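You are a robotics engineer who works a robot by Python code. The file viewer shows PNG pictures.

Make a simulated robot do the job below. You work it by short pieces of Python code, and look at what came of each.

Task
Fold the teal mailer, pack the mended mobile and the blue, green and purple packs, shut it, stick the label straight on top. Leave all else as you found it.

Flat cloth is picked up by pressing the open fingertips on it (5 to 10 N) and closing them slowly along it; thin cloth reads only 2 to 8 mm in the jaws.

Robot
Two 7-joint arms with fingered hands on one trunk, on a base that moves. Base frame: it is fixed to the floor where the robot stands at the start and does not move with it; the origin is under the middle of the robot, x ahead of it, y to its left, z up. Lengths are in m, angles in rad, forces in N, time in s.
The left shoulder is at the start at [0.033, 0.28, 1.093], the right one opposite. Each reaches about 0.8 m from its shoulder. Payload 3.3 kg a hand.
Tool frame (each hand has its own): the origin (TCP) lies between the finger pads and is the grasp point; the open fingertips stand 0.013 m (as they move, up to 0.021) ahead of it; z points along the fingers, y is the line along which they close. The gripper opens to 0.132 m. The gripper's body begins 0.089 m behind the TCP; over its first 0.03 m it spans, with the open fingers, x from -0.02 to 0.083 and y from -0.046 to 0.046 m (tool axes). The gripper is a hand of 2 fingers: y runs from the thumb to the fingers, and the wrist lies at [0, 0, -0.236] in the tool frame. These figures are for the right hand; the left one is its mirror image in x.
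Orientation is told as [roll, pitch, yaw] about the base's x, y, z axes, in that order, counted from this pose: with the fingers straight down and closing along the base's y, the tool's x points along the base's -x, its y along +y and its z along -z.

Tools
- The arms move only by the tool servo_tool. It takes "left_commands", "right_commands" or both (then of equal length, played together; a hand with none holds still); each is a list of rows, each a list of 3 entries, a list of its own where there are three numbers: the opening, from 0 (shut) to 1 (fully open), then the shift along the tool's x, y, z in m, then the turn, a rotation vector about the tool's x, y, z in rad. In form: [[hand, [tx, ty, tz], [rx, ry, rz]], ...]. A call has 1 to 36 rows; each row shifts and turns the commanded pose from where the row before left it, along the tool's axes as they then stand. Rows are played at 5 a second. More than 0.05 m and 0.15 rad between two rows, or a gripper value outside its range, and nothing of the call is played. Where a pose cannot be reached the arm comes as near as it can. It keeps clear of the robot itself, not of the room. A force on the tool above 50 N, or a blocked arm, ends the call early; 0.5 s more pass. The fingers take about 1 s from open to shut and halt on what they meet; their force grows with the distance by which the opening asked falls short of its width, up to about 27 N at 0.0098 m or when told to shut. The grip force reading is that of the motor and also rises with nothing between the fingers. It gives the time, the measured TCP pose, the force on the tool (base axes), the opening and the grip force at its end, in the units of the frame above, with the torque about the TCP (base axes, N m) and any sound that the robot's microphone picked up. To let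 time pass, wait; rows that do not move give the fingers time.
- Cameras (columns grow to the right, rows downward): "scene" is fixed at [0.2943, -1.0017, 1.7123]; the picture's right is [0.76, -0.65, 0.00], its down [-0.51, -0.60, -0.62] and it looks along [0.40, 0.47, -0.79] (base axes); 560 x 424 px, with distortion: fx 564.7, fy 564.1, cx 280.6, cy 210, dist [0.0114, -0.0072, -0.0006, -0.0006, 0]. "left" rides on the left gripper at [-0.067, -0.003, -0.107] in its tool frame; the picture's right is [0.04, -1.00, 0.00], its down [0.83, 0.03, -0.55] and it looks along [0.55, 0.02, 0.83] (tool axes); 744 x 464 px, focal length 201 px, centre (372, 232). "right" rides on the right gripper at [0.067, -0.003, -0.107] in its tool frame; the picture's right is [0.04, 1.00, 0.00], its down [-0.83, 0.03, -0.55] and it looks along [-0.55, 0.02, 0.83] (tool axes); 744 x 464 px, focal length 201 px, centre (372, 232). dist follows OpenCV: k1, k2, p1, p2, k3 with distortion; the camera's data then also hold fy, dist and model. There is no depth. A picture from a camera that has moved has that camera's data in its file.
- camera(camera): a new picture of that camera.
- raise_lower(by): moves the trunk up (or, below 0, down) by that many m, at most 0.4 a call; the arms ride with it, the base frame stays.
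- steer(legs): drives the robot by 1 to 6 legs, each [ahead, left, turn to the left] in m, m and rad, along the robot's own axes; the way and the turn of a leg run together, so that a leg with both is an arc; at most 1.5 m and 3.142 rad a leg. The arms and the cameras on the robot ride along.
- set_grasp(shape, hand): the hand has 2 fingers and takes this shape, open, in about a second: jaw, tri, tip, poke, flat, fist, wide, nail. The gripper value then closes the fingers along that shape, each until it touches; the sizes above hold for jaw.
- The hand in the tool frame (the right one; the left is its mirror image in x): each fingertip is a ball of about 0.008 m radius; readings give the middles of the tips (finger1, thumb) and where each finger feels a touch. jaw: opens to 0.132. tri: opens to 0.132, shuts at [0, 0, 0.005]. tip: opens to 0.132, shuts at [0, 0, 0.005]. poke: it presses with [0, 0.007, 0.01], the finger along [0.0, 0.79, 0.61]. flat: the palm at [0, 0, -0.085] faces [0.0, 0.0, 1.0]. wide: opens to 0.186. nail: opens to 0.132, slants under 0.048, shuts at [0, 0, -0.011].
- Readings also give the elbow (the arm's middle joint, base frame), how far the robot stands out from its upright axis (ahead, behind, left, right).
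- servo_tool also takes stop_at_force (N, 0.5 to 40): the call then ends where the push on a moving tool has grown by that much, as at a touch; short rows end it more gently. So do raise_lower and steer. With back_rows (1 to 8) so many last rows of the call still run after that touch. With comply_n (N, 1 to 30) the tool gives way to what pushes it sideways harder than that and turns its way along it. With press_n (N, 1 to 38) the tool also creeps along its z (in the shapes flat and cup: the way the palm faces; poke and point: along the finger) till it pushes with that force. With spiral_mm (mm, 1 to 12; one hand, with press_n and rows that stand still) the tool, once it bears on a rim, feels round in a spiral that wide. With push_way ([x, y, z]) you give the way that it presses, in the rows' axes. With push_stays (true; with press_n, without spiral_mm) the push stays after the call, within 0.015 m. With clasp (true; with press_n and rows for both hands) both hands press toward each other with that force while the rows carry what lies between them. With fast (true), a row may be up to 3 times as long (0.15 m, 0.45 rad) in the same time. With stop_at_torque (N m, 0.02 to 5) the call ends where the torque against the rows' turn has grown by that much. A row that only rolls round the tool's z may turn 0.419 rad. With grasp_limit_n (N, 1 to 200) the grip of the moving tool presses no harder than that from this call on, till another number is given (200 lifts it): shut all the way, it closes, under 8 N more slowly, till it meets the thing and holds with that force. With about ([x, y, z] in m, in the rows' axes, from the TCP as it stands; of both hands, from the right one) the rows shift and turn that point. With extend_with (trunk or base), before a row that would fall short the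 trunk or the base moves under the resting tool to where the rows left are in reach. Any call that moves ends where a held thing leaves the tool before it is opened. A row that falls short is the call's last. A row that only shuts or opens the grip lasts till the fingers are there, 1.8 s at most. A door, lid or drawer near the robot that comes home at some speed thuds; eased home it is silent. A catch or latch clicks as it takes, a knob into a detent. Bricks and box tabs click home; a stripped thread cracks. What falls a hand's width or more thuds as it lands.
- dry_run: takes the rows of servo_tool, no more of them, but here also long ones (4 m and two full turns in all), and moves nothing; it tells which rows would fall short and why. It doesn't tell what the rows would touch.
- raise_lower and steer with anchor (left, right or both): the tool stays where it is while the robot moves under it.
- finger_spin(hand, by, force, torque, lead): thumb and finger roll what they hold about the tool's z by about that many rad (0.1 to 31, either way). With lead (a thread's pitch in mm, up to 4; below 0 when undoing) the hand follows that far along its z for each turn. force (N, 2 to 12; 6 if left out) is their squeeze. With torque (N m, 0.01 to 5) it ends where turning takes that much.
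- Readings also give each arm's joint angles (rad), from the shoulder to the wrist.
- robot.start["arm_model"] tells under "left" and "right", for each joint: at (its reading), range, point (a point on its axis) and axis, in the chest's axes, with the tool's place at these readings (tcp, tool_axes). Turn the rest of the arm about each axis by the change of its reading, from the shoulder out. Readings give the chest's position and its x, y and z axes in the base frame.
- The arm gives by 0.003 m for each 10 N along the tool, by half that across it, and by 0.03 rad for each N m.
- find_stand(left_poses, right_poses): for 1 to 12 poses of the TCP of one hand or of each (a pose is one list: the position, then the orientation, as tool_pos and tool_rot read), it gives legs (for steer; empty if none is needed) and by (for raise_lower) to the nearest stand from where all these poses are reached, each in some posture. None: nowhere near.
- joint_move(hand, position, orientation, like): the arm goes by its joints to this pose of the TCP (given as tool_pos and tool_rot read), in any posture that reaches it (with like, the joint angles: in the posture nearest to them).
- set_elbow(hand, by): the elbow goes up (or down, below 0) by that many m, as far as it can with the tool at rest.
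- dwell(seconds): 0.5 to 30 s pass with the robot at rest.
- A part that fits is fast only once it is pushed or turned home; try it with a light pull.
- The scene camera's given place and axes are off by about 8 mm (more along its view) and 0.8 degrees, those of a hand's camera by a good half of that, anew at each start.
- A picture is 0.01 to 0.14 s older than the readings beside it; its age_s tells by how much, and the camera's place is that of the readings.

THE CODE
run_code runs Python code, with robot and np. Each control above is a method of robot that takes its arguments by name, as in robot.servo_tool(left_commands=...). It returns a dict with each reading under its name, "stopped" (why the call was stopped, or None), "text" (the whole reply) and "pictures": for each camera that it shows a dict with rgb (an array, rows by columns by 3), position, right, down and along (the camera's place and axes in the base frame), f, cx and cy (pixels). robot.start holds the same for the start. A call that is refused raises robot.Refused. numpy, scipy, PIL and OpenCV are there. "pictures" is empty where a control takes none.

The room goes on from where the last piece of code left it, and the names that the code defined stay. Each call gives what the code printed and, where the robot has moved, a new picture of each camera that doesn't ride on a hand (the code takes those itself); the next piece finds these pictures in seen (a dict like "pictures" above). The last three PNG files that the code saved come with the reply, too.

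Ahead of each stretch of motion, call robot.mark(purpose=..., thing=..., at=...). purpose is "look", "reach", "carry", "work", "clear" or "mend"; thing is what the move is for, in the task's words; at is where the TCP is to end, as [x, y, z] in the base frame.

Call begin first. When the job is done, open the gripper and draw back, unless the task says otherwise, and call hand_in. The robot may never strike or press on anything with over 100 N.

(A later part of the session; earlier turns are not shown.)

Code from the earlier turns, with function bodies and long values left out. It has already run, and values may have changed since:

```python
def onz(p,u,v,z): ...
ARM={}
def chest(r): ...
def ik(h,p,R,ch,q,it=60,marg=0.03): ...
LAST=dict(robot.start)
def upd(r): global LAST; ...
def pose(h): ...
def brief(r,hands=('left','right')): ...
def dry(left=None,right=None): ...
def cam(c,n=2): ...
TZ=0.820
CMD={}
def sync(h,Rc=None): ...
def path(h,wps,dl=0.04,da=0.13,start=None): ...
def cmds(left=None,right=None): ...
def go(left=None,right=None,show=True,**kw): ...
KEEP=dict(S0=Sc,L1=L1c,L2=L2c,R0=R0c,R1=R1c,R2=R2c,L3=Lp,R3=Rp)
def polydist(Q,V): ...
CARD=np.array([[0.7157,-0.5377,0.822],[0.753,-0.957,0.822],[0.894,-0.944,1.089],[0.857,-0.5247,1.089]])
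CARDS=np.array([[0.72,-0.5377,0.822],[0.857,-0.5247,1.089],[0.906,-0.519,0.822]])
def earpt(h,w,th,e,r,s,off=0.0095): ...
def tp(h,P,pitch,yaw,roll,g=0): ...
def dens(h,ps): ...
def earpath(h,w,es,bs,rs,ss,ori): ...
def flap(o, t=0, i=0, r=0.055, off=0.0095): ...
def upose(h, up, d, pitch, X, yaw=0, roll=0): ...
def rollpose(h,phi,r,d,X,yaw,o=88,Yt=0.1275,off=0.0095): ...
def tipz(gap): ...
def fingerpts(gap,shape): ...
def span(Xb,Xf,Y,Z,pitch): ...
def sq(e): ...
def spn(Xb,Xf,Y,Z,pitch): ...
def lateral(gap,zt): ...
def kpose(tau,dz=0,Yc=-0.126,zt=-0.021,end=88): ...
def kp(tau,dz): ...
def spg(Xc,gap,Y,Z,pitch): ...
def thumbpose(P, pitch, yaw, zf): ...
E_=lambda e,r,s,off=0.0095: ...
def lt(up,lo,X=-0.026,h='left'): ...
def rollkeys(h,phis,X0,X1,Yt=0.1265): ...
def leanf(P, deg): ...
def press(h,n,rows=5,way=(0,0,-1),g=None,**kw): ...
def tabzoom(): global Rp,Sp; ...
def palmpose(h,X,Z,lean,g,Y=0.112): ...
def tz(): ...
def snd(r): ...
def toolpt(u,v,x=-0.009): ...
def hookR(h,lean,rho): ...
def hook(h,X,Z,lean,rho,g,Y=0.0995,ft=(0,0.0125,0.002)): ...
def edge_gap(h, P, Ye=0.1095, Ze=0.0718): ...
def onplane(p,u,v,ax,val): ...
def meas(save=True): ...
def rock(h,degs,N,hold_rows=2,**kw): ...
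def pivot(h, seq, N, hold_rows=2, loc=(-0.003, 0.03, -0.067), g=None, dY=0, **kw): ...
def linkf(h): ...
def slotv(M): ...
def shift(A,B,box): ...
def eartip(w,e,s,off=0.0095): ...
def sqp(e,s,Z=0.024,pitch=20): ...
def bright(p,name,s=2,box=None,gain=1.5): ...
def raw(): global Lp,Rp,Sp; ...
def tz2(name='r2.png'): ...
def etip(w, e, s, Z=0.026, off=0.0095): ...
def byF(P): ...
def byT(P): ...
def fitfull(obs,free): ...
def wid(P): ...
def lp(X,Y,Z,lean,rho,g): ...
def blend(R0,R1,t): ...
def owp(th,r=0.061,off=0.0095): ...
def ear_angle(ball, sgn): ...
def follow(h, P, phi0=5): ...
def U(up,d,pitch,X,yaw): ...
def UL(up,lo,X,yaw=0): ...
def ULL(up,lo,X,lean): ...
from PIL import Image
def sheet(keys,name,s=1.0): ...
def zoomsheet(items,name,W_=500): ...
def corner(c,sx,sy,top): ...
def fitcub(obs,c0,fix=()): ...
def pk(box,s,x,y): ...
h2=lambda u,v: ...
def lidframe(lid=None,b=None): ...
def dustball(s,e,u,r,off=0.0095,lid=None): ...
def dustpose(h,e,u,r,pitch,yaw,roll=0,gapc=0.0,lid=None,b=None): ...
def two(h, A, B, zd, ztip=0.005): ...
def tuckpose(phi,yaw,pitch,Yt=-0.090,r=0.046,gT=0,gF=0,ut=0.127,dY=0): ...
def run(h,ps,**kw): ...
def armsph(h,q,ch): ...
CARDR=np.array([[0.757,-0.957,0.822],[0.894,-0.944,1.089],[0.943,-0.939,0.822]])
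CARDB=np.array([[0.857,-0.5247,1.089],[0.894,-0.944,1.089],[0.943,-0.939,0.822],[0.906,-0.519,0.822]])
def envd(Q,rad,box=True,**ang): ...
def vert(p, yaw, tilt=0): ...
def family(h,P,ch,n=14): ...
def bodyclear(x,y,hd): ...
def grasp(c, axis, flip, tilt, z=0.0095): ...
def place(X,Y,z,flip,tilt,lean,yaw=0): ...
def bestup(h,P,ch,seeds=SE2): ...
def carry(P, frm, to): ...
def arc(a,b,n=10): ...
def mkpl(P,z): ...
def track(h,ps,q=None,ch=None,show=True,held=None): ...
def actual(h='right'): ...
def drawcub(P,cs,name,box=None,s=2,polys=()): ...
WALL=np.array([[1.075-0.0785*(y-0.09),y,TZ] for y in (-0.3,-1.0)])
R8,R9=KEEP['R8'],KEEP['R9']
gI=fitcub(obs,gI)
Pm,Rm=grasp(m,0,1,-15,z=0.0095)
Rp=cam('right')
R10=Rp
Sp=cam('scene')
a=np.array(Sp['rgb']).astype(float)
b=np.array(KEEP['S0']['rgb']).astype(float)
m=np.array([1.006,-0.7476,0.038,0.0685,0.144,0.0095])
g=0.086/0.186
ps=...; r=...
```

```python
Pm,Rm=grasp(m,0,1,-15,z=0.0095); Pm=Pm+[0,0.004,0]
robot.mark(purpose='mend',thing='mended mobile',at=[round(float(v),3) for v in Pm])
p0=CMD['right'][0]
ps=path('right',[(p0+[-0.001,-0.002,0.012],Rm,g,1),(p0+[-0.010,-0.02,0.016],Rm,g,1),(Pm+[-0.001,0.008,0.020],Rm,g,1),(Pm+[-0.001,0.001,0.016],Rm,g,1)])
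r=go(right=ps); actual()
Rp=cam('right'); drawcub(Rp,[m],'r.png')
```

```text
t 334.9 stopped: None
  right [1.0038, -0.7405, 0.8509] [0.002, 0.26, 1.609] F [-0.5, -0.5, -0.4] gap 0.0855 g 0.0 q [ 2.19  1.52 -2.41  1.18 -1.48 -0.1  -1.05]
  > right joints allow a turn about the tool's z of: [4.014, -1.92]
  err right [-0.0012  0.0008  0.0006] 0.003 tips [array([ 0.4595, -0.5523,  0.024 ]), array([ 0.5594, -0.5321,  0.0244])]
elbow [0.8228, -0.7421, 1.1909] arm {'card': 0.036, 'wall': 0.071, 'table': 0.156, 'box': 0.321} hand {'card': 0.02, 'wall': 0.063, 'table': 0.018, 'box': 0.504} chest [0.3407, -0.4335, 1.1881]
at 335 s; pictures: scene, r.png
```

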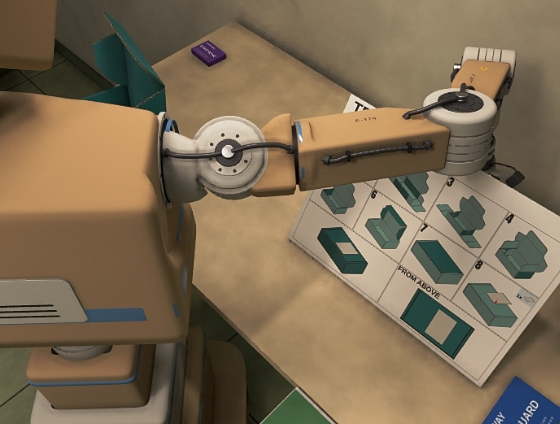

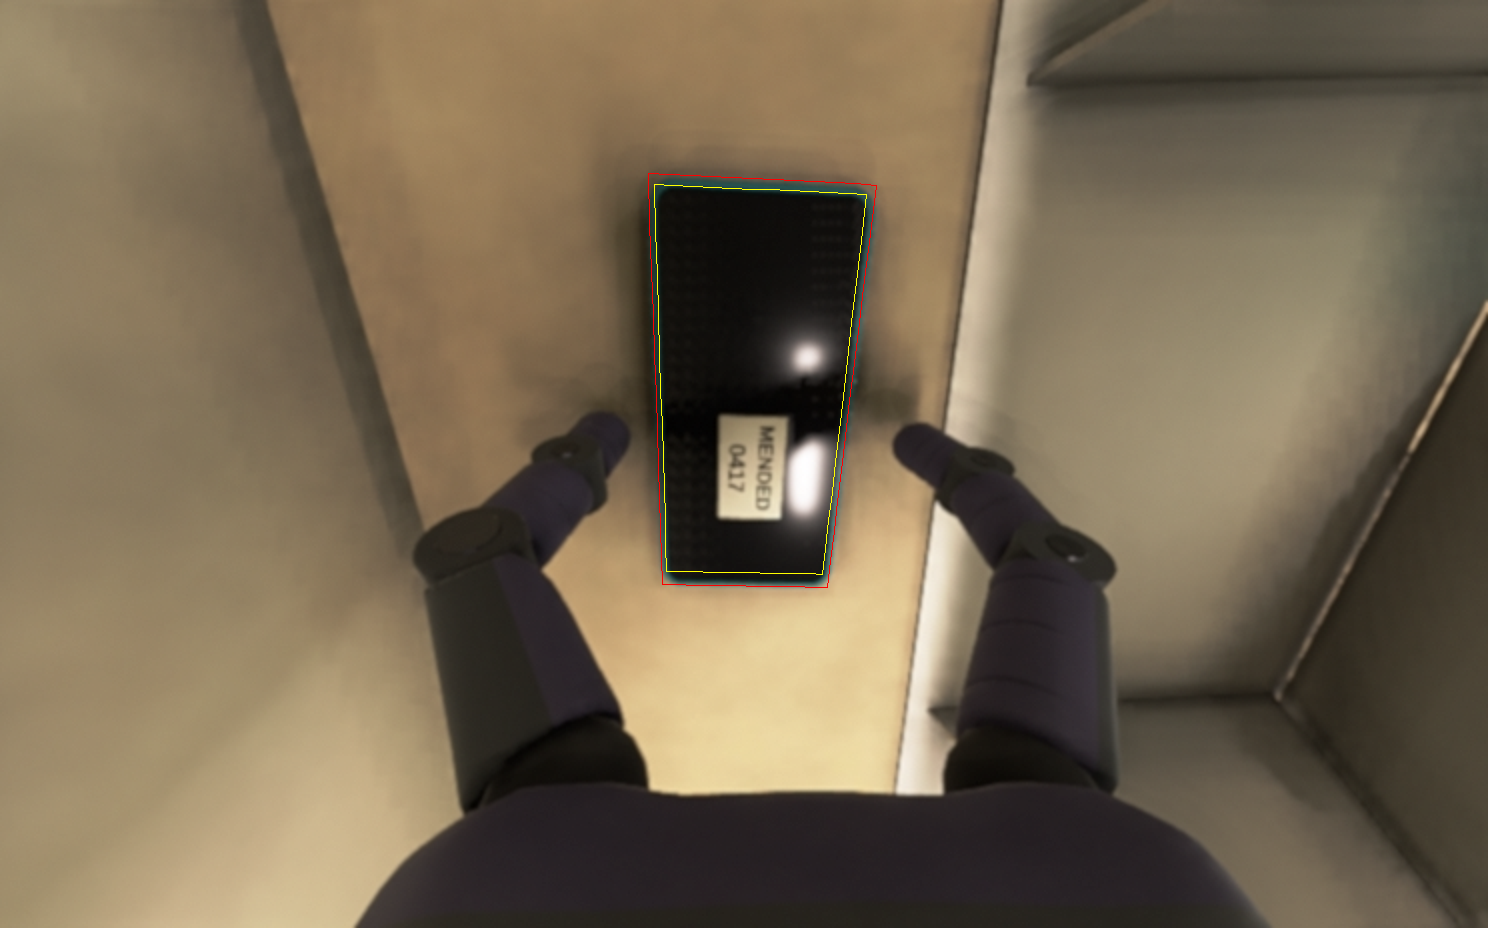

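```python
robot.mark(purpose='reach',thing='mended mobile',at=[round(float(v),3) for v in Pm])
r=go(right=path('right',[(Pm+[0,-0.001,0.006],Rm,g,2),(Pm+[0,-0.001,-0.004],Rm,g,4)]),stop_at_force=2.0); actual()
def wt(h='right'): print('tipsW',[np.round(pose(h)[0]+pose(h)[1]@np.array(t),4).tolist() for t in LAST[h+'_fingertips']])
wt()
Rp=cam('right'); drawcub(Rp,[m],'r.png')
```

```text
t 336.6 stopped: stopped in row 6 (right hand): the force on the tool changed by as much as was asked; the commanded pose now lies on the row's line, as far along as the tool got
  right [1.0054, -0.7427, 0.8358] [0.004, 0.26, 1.609] F [-0.2, -0.6, 0.7] gap 0.0851 g 0.2 q [ 2.11  1.49 -2.44  1.16 -1.39 -0.05 -1.04]
  > right_touch: [[-0.0054, 0.0531, 0.014], -]
  > right joints allow a turn about the tool's z of: [4.014, -1.92]
  > stopped in row 6 (right hand): the force on the tool changed by as much as was asked; the commanded pose now lies on the row's line, as far along as the tool got
  err right [-0.0006  0.0006  0.0055] 0.004 tips [array([ 0.4615, -0.5542,  0.009 ]), array([ 0.5614, -0.5341,  0.0092])]
elbow [0.8245, -0.7358, 1.1882] arm {'card': 0.029, 'wall': 0.069, 'table': 0.14, 'box': 0.32} hand {'card': 0.019, 'wall': 0.062, 'table': 0.003, 'box': 0.506} chest [0.3412, -0.4329, 1.1879]
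tipsW [[0.9543, -0.7461, 0.8311], [1.0561, -0.7422, 0.8313]]
at 337 s; pictures: scene, r.png
```

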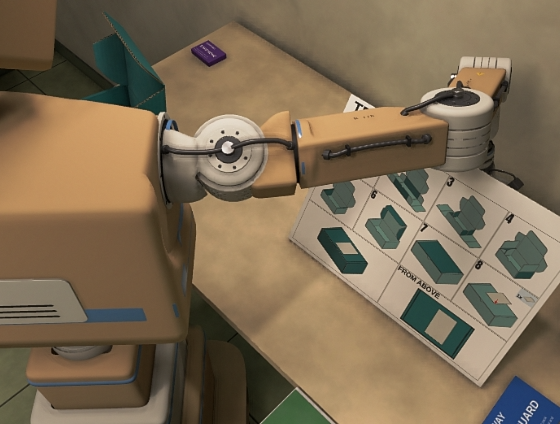

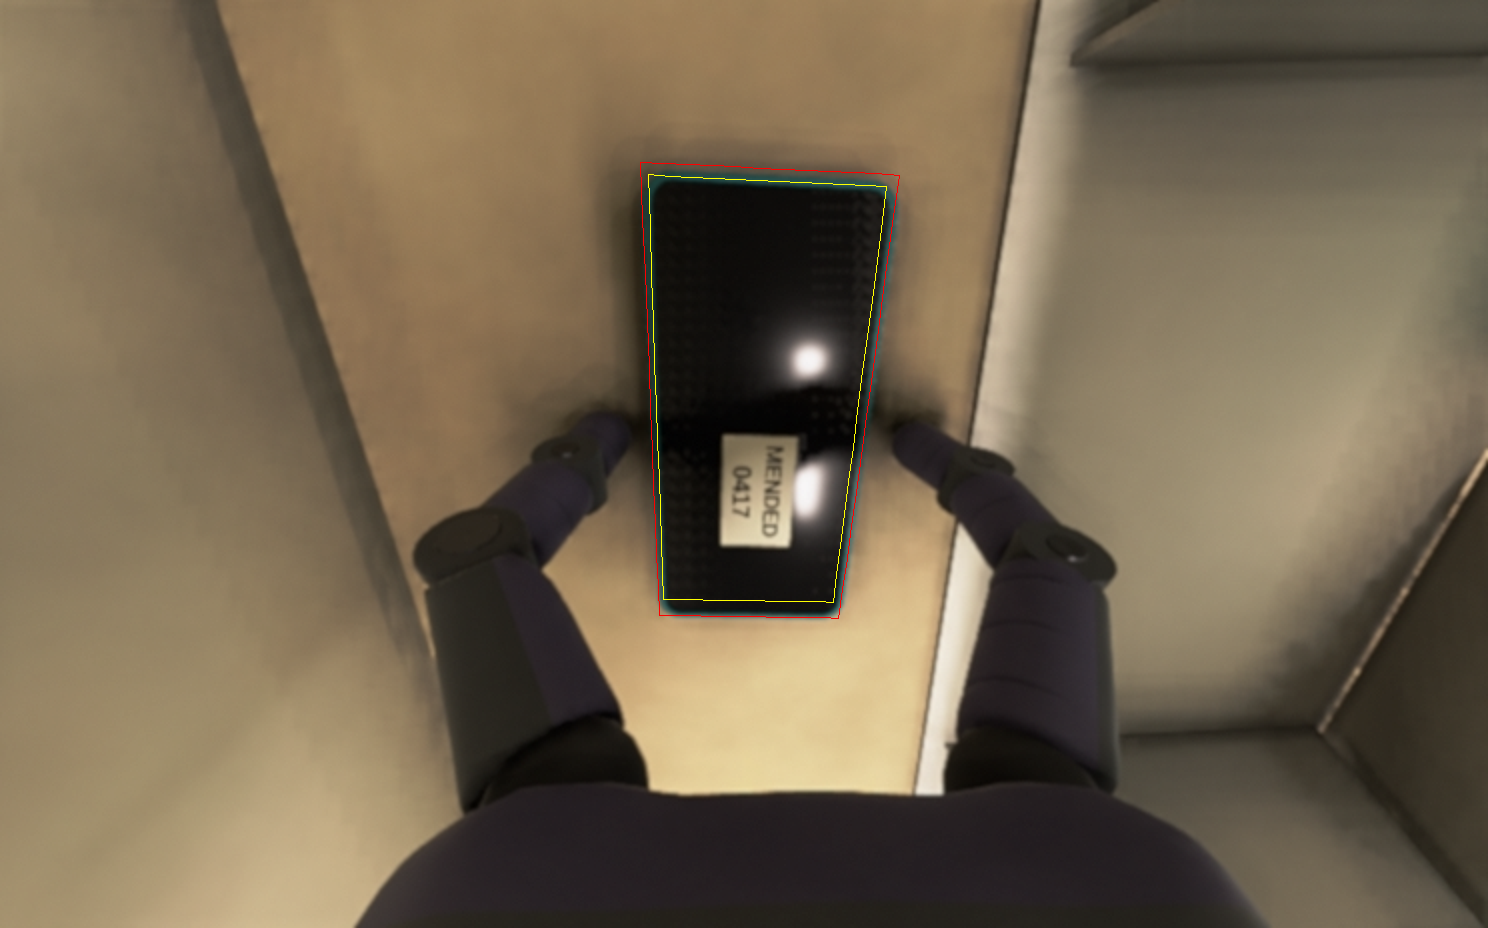

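```python
robot.mark(purpose='reach',thing='mended mobile',at=[round(float(v),3) for v in Pm])
r=press('right',2.5,rows=2,g=0.0,grasp_limit_n=15); wt(); print(r['right_torque'])
Rp=cam('right'); drawcub(Rp,[m],'r.png')
```

```text
t 338.9 stopped: None
  right [1.0055, -0.7426, 0.8363] [0.002, 0.262, 1.609] F [-0.1, -0.4, 2.4] gap 0.0641 g 14.6 q [ 2.12  1.5  -2.44  1.16 -1.39 -0.05 -1.04]
  > left_mean force: [0.02, 0.08, 0.25]
  > right_mean force: [0.02, -0.44, 2.17]
  > right_touch: [[0.0005, 0.0327, 0.0054], [-0.0004, -0.0378, 0.0064]]
  > right joints allow a turn about the tool's z of: [4.014, -1.92]
[array([ 0.4745, -0.5507,  0.0092]), array([ 0.5538, -0.5356,  0.0105])] [[-0.0006, 0.0378, 0.0051], [0.0005, -0.0429, 0.0039]]
tipsW [[0.9677, -0.7448, 0.8313], [1.0484, -0.7425, 0.8326]]
[0.0, 0.01, -0.01]
at 339 s; pictures: scene, r.png
```

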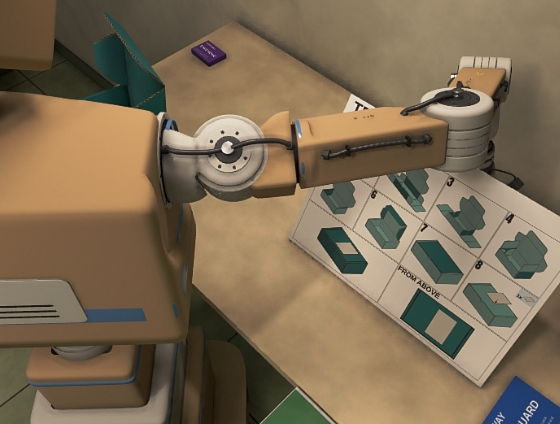

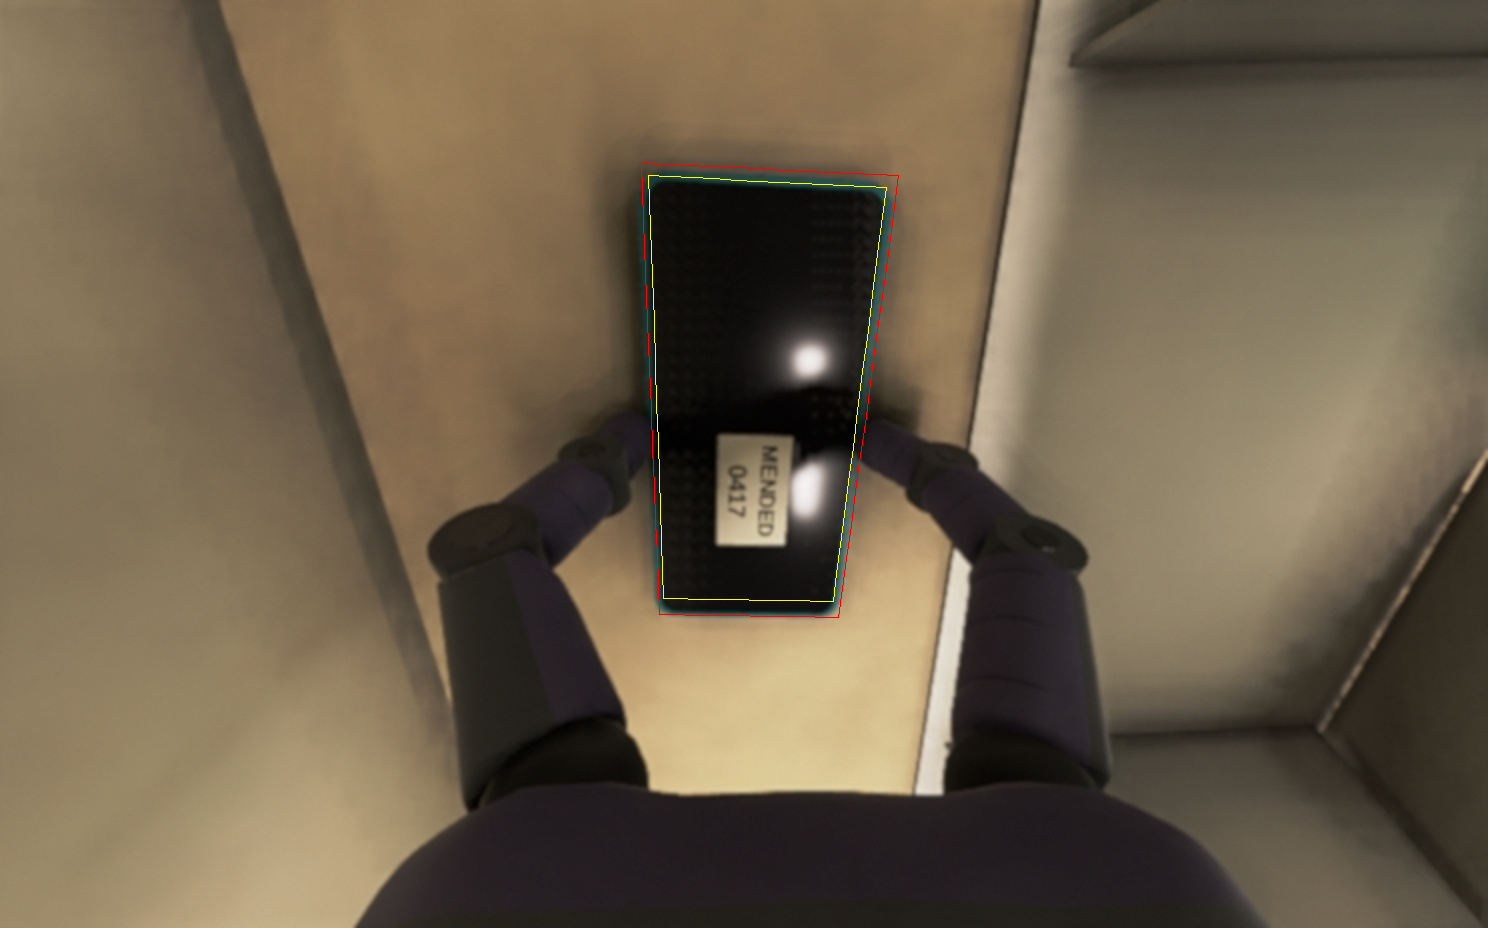

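```python
robot.mark(purpose='carry',thing='mended mobile',at=[0.59,-0.127,0.84])
p0,R0=pose('right'); mm=m.copy(); mm[0]+=0.0018; mm[5]=0.0085
HELD=np.array([R0.T@(corner(mm,sx,sy,t)-p0) for sx in(-1,1) for sy in(-1,1) for t in(0,1)])
p0=CMD['right'][0]
r=go(right=path('right',[(p0+[0,0,0.006],Rm,0,1),(p0+[0.001,0.003,0.016],Rm,0,1),(p0+[0.001,0.003,0.016],Rm,0,1),(p0+[0.001,0.003,0.016],Rm,0,1)])); actual(); wt(); print(r['right_torque'])
def heldpoly(p,R): 
    Wd=p+HELD@R.T; return [Wd[[0,2,6,4]],Wd[[1,3,7,5]]]
Rp=cam('right'); drawcub(Rp,[],'r.png',polys=heldpoly(*pose('right')))
```

```text
t 340.1 stopped: stopped in row 4 (right hand): the held thing left the tool; the commanded pose is now the measured one
  right [1.0074, -0.7403, 0.8497] [0.002, 0.26, 1.609] F [1.0, -0.4, -0.5] gap 0.02 g 0.0 q [ 2.16  1.5  -2.4   1.16 -1.46 -0.09 -1.06]
  > left_mean force: [0.25, 0.21, -0.26]
  > right_mean force: [-0.05, 0.35, 0.03]
  > right joints allow a turn about the tool's z of: [4.014, -1.92]
  > stopped in row 4 (right hand): the held thing left the tool; the commanded pose is now the measured one
  err right [ 0.0005 -0.0003 -0.0002] 0.003 tips [array([ 0.4996, -0.5442,  0.0224]), array([ 0.5344, -0.5367,  0.0234])]
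elbow [0.823, -0.7384, 1.1912] arm {'card': 0.036, 'wall': 0.068, 'table': 0.155, 'box': 0.32} hand {'card': 0.044, 'wall': 0.082, 'table': 0.017, 'box': 0.506} chest [0.3414, -0.4329, 1.1879]
tipsW [[0.9936, -0.7423, 0.8445], [1.0291, -0.7405, 0.8455]]
[-0.01, -0.01, -0.02]
at 340 s; pictures: scene, r.png
```

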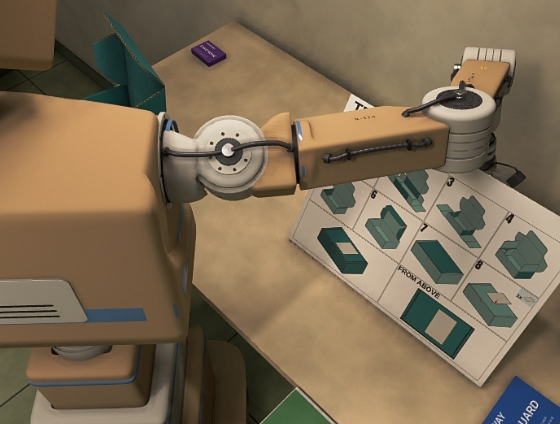

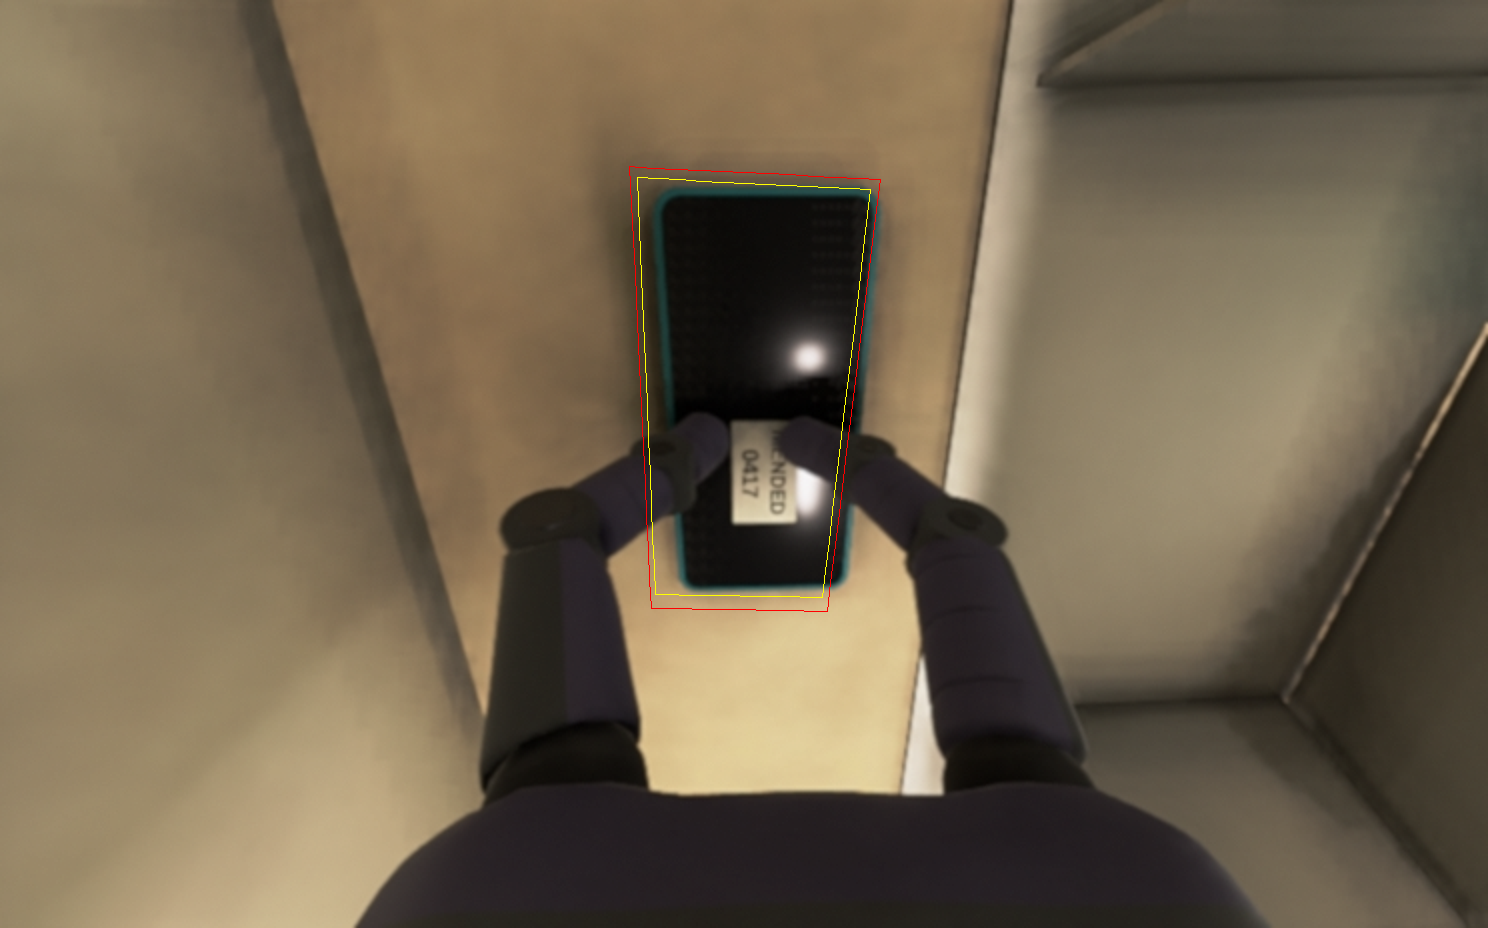

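```python
print([np.round(x,4) for x in fingerpts(0.066,'jaw')],[np.round(x,4) for x in fingerpts(0.066,'wide')])
R11=Rp
c=[onz(R11,u,v,TZ+0.008).round(4) for u,v in [(327.5,110),(339,280),(439.5,110),(425,280),(382,93),(382,295)]]; print(c)
sync('right',Rm)
m=np.array([(c[0][0]+c[1][0]+c[2][0]+c[3][0])/4,(c[4][1]+c[5][1])/2,np.arctan2((c[0][0]+c[2][0]-c[1][0]-c[3][0]),-(c[0][1]+c[2][1]-c[1][1]-c[3][1])),0.069,0.144,0.008]); print(m)
drawcub(R11,[m],'r.png',(250,50,520,330),4)
g=0.082/0.186
for tilt in (0,-4):
    Pm2,Rm2=grasp(m,0,1,tilt,z=0.0095)
    ps=path('right',[(Pm2+[0,0.001,0.014],Rm2,g,4),(Pm2,Rm2,g)])
    print(tilt); qs=track('right',ps[-2:]); print(np.round(qs[-1],2)); 
    r=robot.dry_run(**cmds(right=ps)[1]); print(r['text'][:200])
```

```text
[array([ 0.031, -0.089]), array([ 0.0581, -0.0494]), array([ 0.0466, -0.0152]), array([0.041, 0.005])] [array([ 0.031, -0.089]), array([ 0.0611, -0.0516]), array([ 0.0562, -0.0159]), array([0.0545, 0.005 ])]
[array([ 1.0422, -0.8064,  0.828 ]), array([ 1.0327, -0.6848,  0.828 ]), array([ 0.9724, -0.8119,  0.828 ]), array([ 0.9617, -0.6891,  0.828 ]), array([ 1.0092, -0.8181,  0.828 ]), array([ 0.996 , -0.6723,  0.828 ])]
[ 1.0023 -0.7452  0.0825  0.069   0.144   0.008 ]
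0
0 [ 1.002 -0.744  0.848] e0.000 el [ 0.8  -0.77  1.18] m0.03 arm {'card': 0.029, 'wall': 0.071} hand {'card': 0.018, 'table': 0.015}
1 [ 1.002 -0.745  0.834] e0.000 el [ 0.81 -0.77  1.18] m0.10 arm {'card': 0.023, 'wall': 0.071} hand {'card': 0.015, 'table': 0.001}
[ 1.8   1.62 -2.01  1.02 -1.36  0.11 -1.34]
right hand would fall short: row 2, 3 (row 2: joint 3, 5 at its end (1 is at the shoulder); short by 0.002 m and 0.052 rad; another posture of the arm reaches the last pose; with extend_with the robot
-4
0 [ 1.002 -0.744  0.848] e0.000 el [ 0.81 -0.76  1.18] m0.03 arm {'card': 0.031, 'wall': 0.071} hand {'card': 0.018, 'table': 0.015}
1 [ 1.002 -0.745  0.834] e0.000 el [ 0.81 -0.76  1.18] m0.10 arm {'card': 0.024, 'wall': 0.071} hand {'card': 0.015, 'table': 0.001}
[ 1.62  1.61 -1.84  1.08 -1.37  0.05 -1.27]
every row is in reach
right fingertips at the last pose, as now bent (base frame): [[0.996, -0.746, 0.829], [1.016, -0.744, 0.83]]
at 341 s; pictures: scene, r.png
```

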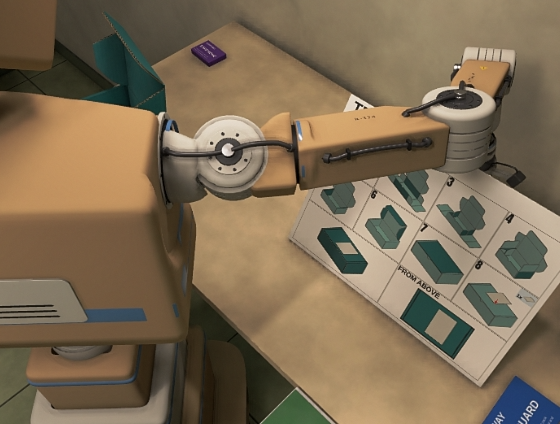

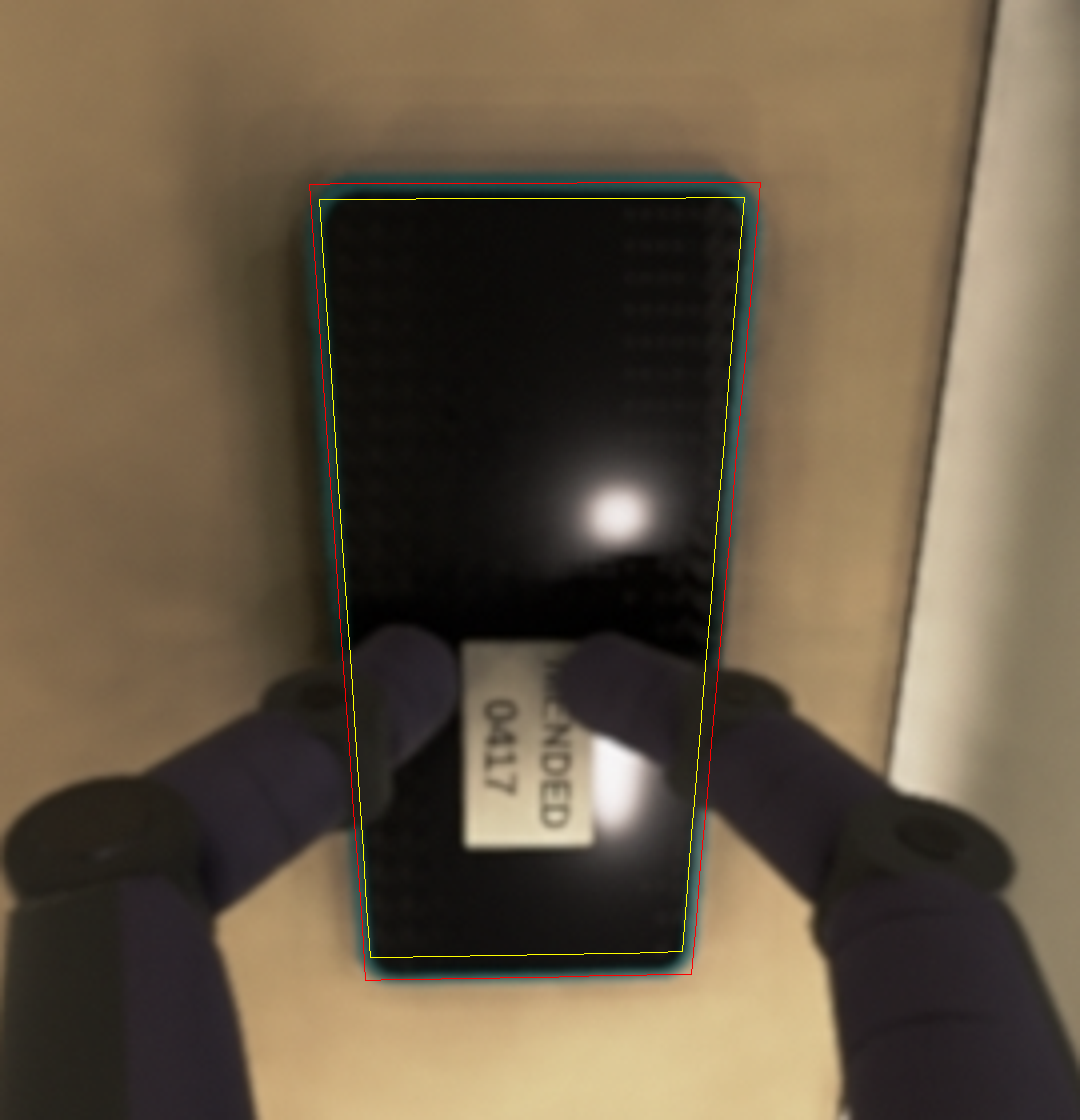

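```python
m=np.array([1.0023,-0.7452,0.0825,0.0705,0.146,0.0085])
ch=chest(LAST); q0=np.array(LAST['right_joint angles'])
A,pts=armsph('right',q0,ch); print(np.round(pts,3))
d=np.minimum.reduce([polydist(A[:,:3],V) for V in (CARD,CARDS,CARDR,CARDB)])-A[:,3]; i=d.argmin(); print(A[i],d[i],i)
for dz in (-0.04,0,0.04,0.08,0.12):
  for tilt in (0,-3):
    Pm2,Rm2=grasp(m,0,1,tilt,z=0.009); ch2=(ch[0]+[0,0,dz],ch[1]); o=[]
    for sw in (0,0.3,-0.3):
        q,e=ik('right',Pm2,Rm2,ch2,q0+np.array([sw,0,-sw,0,0,0,0]),60); A,pts=armsph('right',q,ch2); o.append((round(e,3),round(float(envd(A[:,:3],A[:,3])['card']),3),np.round(q[[0,2,3,4]],2).tolist()))
    print(dz,tilt,o)
```

```text
[[ 0.517 -0.552  1.188]
 [ 0.569 -0.593  1.188]
 [ 0.64  -0.644  1.191]
 [ 0.823 -0.74   1.191]
 [ 1.004 -0.667  1.15 ]
 [ 1.002 -0.68   1.08 ]
 [ 1.002 -0.694  1.027]]
[ 0.8953 -0.7106  1.1746  0.052 ] 0.036288340283106284 11
-0.04 0 [(np.float64(0.018), 0.011, [2.28, -2.54, 0.81, -1.44]), (np.float64(0.018), 0.011, [2.28, -2.54, 0.81, -1.44]), (np.float64(0.018), 0.011, [2.28, -2.54, 0.81, -1.44])]
-0.04 -3 [(np.float64(0.019), 0.012, [2.28, -2.54, 0.87, -1.44]), (np.float64(0.019), 0.012, [2.28, -2.54, 0.87, -1.44]), (np.float64(0.019), 0.012, [2.28, -2.54, 0.87, -1.44])]
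0 0 [(np.float64(0.0), 0.019, [2.25, -2.39, 1.0, -1.41]), (np.float64(0.0), 0.016, [2.44, -2.54, 0.98, -1.44]), (np.float64(0.0), 0.022, [1.9, -2.1, 1.02, -1.37])]
0 -3 [(np.float64(0.0), 0.02, [2.23, -2.39, 1.05, -1.41]), (np.float64(0.0), 0.018, [2.42, -2.54, 1.03, -1.43]), (np.float64(0.0), 0.022, [1.89, -2.09, 1.06, -1.38])]
0.04 0 [(np.float64(0.0), 0.04, [2.06, -2.54, 1.03, -1.13]), (np.float64(0.0), 0.04, [2.06, -2.54, 1.03, -1.13]), (np.float64(0.0), 0.04, [1.75, -2.23, 1.03, -1.12])]
0.04 -3 [(np.float64(0.0), 0.041, [2.05, -2.53, 1.07, -1.14]), (np.float64(0.0), 0.041, [2.05, -2.54, 1.07, -1.14]), (np.float64(0.0), 0.041, [1.74, -2.21, 1.07, -1.14])]
0.08 0 [(np.float64(0.0), 0.051, [1.71, -2.54, 1.03, -0.8]), (np.float64(0.0), 0.051, [1.71, -2.54, 1.03, -0.8]), (np.float64(0.0), 0.05, [1.56, -2.34, 1.01, -0.84])]
0.08 -3 [(np.float64(0.0), 0.053, [1.73, -2.54, 1.06, -0.84]), (np.float64(0.0), 0.053, [1.73, -2.54, 1.06, -0.84]), (np.float64(0.0), 0.052, [1.56, -2.32, 1.04, -0.88])]
0.12 0 [(np.float64(0.0), 0.044, [1.4, -2.53, 0.96, -0.48]), (np.float64(0.0), 0.044, [1.4, -2.53, 0.96, -0.48]), (np.float64(0.0), 0.047, [1.32, -2.39, 0.94, -0.54])]
0.12 -3 [(np.float64(0.0), 0.047, [1.43, -2.53, 0.98, -0.55]), (np.float64(0.0), 0.047, [1.43, -2.53, 0.99, -0.55]), (np.float64(0.0), 0.05, [1.34, -2.38, 0.97, -0.61])]
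at 341 s; pictures: none, as the robot has not moved
```

```python
Pm,Rm2=grasp(m,0,1,0,z=0.009)
robot.mark(purpose='mend',thing='mended mobile',at=[round(float(v),3) for v in Pm])
r=upd(robot.raise_lower(by=0.05,anchor='right')); brief(r); actual()
Rm=Rm2; sync('left'); print(sync('right'))
g=0.082/0.186
ps=path('right',[(Pm+[0,0.001,0.018],Rm,g,5)]); qs=track('right',ps); dry(right=ps+path('right',[(Pm,Rm,g)],start=ps[-1]))
```

```text
t 342.1 stopped: None
  left [0.3656, -0.0508, 1.0055] [0.137, 0.033, -2.179] F [0.5, 0.3, -0.3] gap 0.0036 g 0.0 q [ 1.83  0.74 -1.55  2.23 -1.46  0.22  1.59]
  right [1.0073, -0.7407, 0.8494] [0.002, 0.262, 1.609] F [0.2, 0.2, -0.7] gap 0.0004 g 15.5 q [ 1.88  1.43 -2.44  1.14 -1.2   0.05 -0.97]
elbow [0.8317, -0.7232, 1.2341] arm {'card': 0.06, 'wall': 0.069, 'table': 0.155, 'box': 0.34} hand {'card': 0.044, 'wall': 0.082, 'table': 0.017, 'box': 0.506} chest [0.34, -0.4352, 1.2378]
[-0.0017  0.0006  0.0007]
0 [ 1.005 -0.741  0.85 ] e0.000 el [ 0.83 -0.73  1.23] m0.14 arm {'card': 0.059, 'wall': 0.068} hand {'card': 0.034, 'table': 0.018}
1 [ 1.004 -0.742  0.851] e0.000 el [ 0.82 -0.74  1.23] m0.15 arm {'card': 0.058, 'wall': 0.069} hand {'card': 0.029, 'table': 0.018}
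2 [ 1.004 -0.743  0.851] e0.000 el [ 0.82 -0.75  1.23] m0.16 arm {'card': 0.057, 'wall': 0.07} hand {'card': 0.024, 'table': 0.018}
3 [ 1.003 -0.743  0.852] e0.000 el [ 0.81 -0.75  1.23] m0.17 arm {'card': 0.055, 'wall': 0.07} hand {'card': 0.021, 'table': 0.019}
4 [ 1.002 -0.744  0.852] e0.000 el [ 0.81 -0.76  1.23] m0.17 arm {'card': 0.054, 'wall': 0.071} hand {'card': 0.018, 'table': 0.019}
DRY 6 every row is in reach
right fingertips at the last pose, as now bent (base frame): [[0.999, -0.746, 0.828], [1.01, -0.745, 0.829]]
at 342 s; pictures: scene
```

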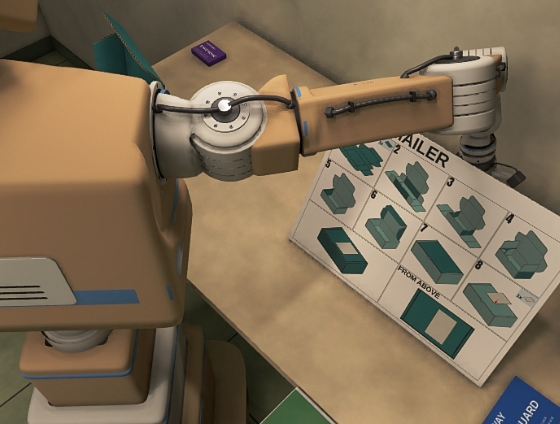

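```python
ps=[(p,R,g) for p,R,_ in path('right',[(Pm+[0,0,0.017],Rm,g,6)])]
r=run('right',ps); actual(); wt()
Rp=cam('right'); drawcub(Rp,[m],'r.png')
```

```text
t 343.7 stopped: None
  right [1.0027, -0.7448, 0.8502] [-0.002, -0.001, 1.651] F [-0.6, -0.4, 0.5] gap 0.0811 g 0.0 q [ 1.96  1.6  -2.36  1.04 -1.19  0.2  -1.27]
  > right joints allow a turn about the tool's z of: [4.189, -1.745]
  err right [ 0.0004  0.0004 -0.0008] 0.003 tips [array([ 0.462 , -0.557 ,  0.0228]), array([ 0.5562, -0.5331,  0.0222])]
elbow [0.8096, -0.7651, 1.2251] arm {'card': 0.053, 'wall': 0.074, 'table': 0.163, 'box': 0.341} hand {'card': 0.018, 'wall': 0.066, 'table': 0.017, 'box': 0.557} chest [0.3398, -0.4356, 1.2379]
tipsW [[0.9544, -0.749, 0.8449], [1.0512, -0.7404, 0.8443]]
at 344 s; pictures: scene, r.png
```

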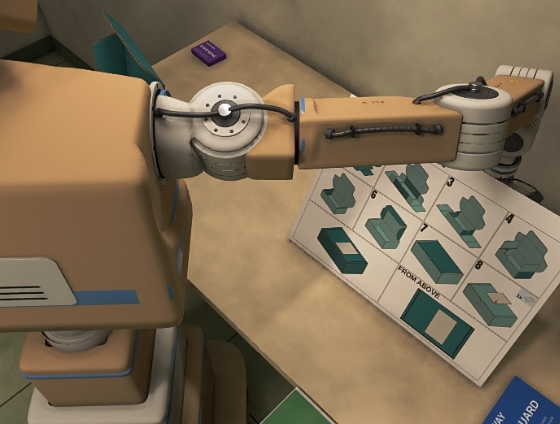

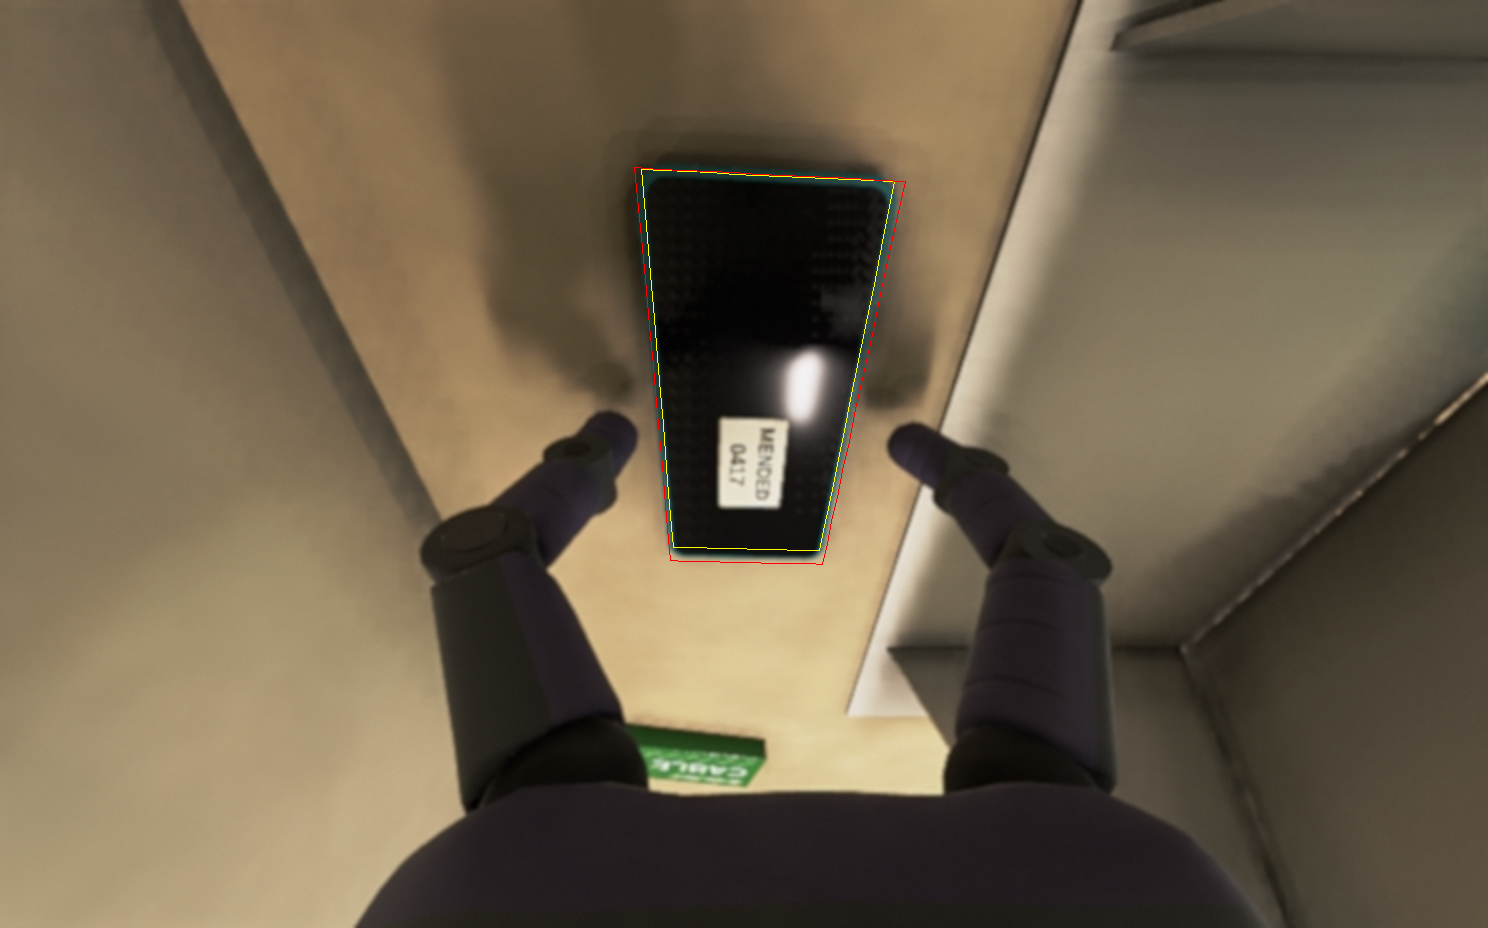

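```python
robot.mark(purpose='reach',thing='mended mobile',at=[round(float(v),3) for v in Pm])
r=go(right=path('right',[(Pm+[-0.0003,-0.0005,0.005],Rm,g,2),(Pm+[-0.0003,-0.0005,-0.004],Rm,g,4)]),stop_at_force=4.0)
r=press('right',7,rows=3); wt(); print(r['right_torque']); actual()
```

```text
t 345.5 stopped: stopped in row 6 (right hand): the force on the tool changed by as much as was asked; the commanded pose now lies on the row's line, as far along as the tool got
  right [1.0022, -0.7455, 0.8352] [0.003, -0.001, 1.654] F [0.1, 0.9, 2.3] gap 0.082 g 0.1 q [ 1.87  1.56 -2.42  1.04 -1.08  0.28 -1.21]
  > right_touch: [[-0.0001, 0.0506, 0.0141], -]
  > right joints allow a turn about the tool's z of: [4.189, -1.745]
  > stopped in row 6 (right hand): the force on the tool changed by as much as was asked; the commanded pose now lies on the row's line, as far along as the tool got
  err right [0.0002 0.0002 0.0052] 0.003 tips [array([ 0.4617, -0.5579,  0.008 ]), array([ 0.5558, -0.5337,  0.007 ])]
t 346.3 stopped: None
  right [1.0017, -0.7454, 0.8349] [0.005, -0.001, 1.654] F [0.8, -0.7, 5.8] gap 0.0814 g 0.2 q [ 1.87  1.56 -2.43  1.03 -1.07  0.29 -1.21]
  > left_mean force: [0.11, 0.07, -0.03]
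  > right_mean force: [0.31, -0.63, 4.8]
  > right_touch: [[-0.0004, 0.0505, 0.0144], [-0.0005, -0.0538, 0.0123]]
  > right joints allow a turn about the tool's z of: [4.189, -1.745]
[array([ 0.4611, -0.5579,  0.0078]), array([ 0.5553, -0.5337,  0.0066])] [[0.0003, 0.0485, 0.0052], [-0.0005, -0.0487, 0.006]]
tipsW [[0.9534, -0.7497, 0.8299], [1.0502, -0.7409, 0.8287]]
[-0.04, 0.25, 0.05]
elbow [0.8123, -0.756, 1.2233] arm {'card': 0.044, 'wall': 0.074, 'table': 0.146, 'box': 0.34} hand {'card': 0.015, 'wall': 0.066, 'table': 0.002, 'box': 0.557} chest [0.3392, -0.4353, 1.2372]
at 346 s; pictures: scene
```

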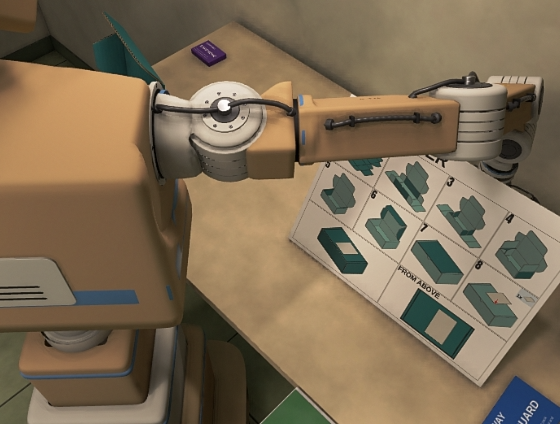

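```python
r=press('right',7,rows=2,g=0.0,grasp_limit_n=10); wt(); print(r['right_torque'])
Rp=cam('right'); drawcub(Rp,[m],'r.png',(250,50,520,330),4)
```

```text
t 347.2 stopped: None
  right [1.0018, -0.7453, 0.8347] [0.003, -0.001, 1.654] F [-1.9, 0.4, 7.2] gap 0.0772 g 0.0 q [ 1.87  1.56 -2.43  1.03 -1.06  0.29 -1.21]
  > left_mean force: [-0.13, 0.0, -0.06]
  > right_mean force: [-0.63, -0.06, 6.15]
  > right_touch: [[-0.0002, 0.0482, 0.015], [-0.0002, -0.052, 0.0122]]
  > right joints allow a turn about the tool's z of: [4.189, -1.745]
[array([ 0.4638, -0.5571,  0.0074]), array([ 0.5537, -0.5347,  0.0071])] [[0.0003, 0.0459, 0.0053], [0.0002, -0.0468, 0.0054]]
tipsW [[0.9561, -0.7494, 0.8295], [1.0484, -0.7416, 0.8292]]
[-0.01, 0.2, -0.05]
at 347 s; pictures: scene, r.png
```

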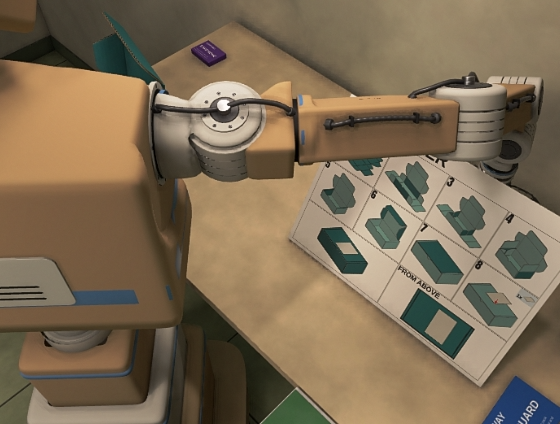

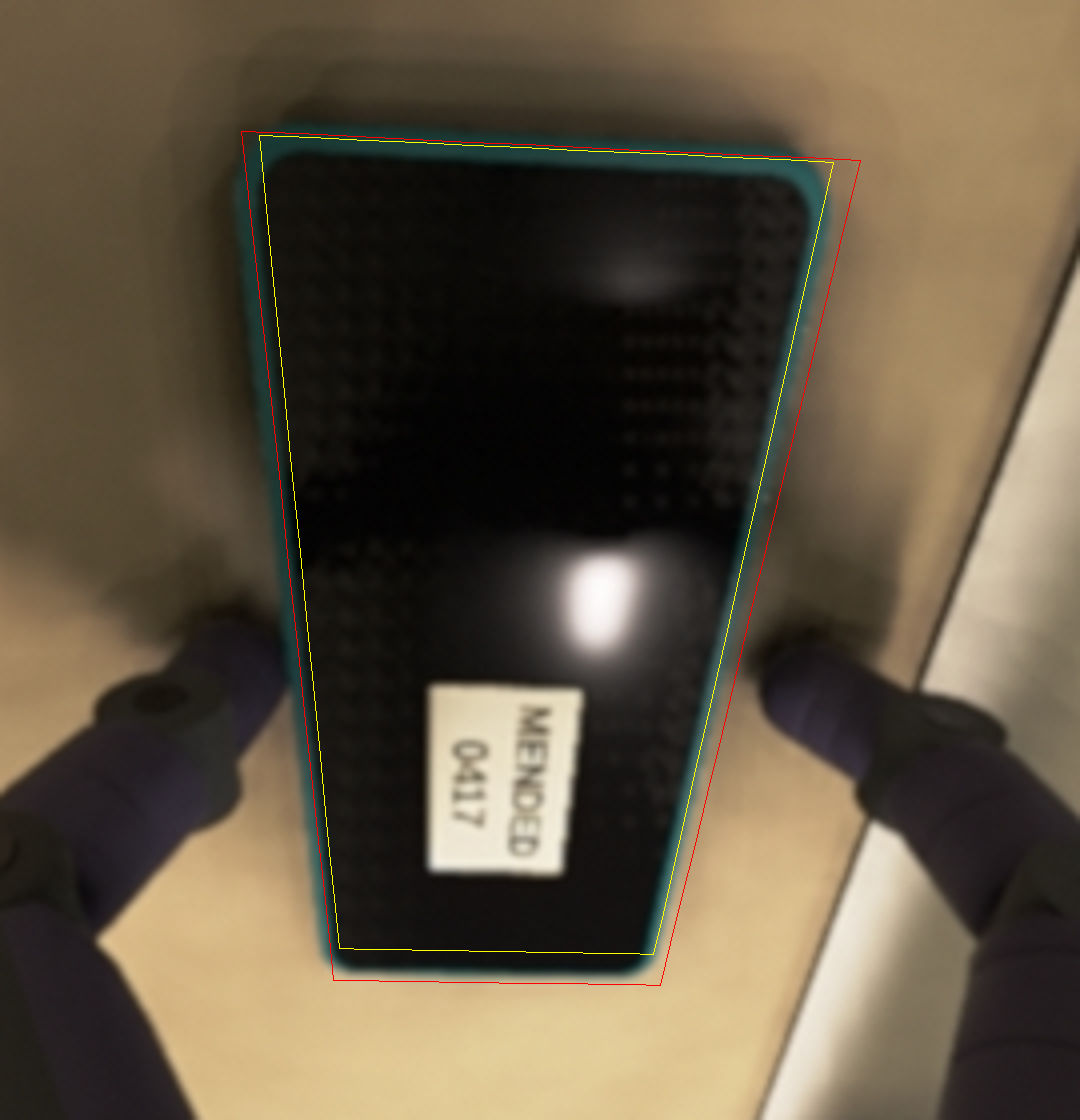

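```python
r=press('right',4,rows=6,g=0.0,grasp_limit_n=10); wt(); print(r['right_torque'])
Rp=cam('right'); drawcub(Rp,[m],'r.png',(250,50,520,330),4)
```

```text
t 348.6 stopped: None
  right [1.0021, -0.7454, 0.835] [0.001, -0.001, 1.654] F [-0.3, 0.0, 4.7] gap 0.0654 g 10.0 q [ 1.87  1.56 -2.42  1.04 -1.07  0.28 -1.21]
  > left_mean force: [-0.02, -0.01, -0.05]
  > right_mean force: [-0.18, -0.19, 4.9]
  > right_touch: [[0.0003, 0.0355, 0.0073], [0.0007, -0.0379, 0.0061]]
  > right joints allow a turn about the tool's z of: [4.189, -1.745]
[array([ 0.4702, -0.5558,  0.0077]), array([ 0.5511, -0.5352,  0.0075])] [[0.0004, 0.0396, 0.0052], [-0.0001, -0.0439, 0.0054]]
tipsW [[0.9627, -0.7491, 0.8298], [1.0458, -0.7416, 0.8296]]
[-0.02, 0.14, -0.01]
at 349 s; pictures: scene, r.png
```

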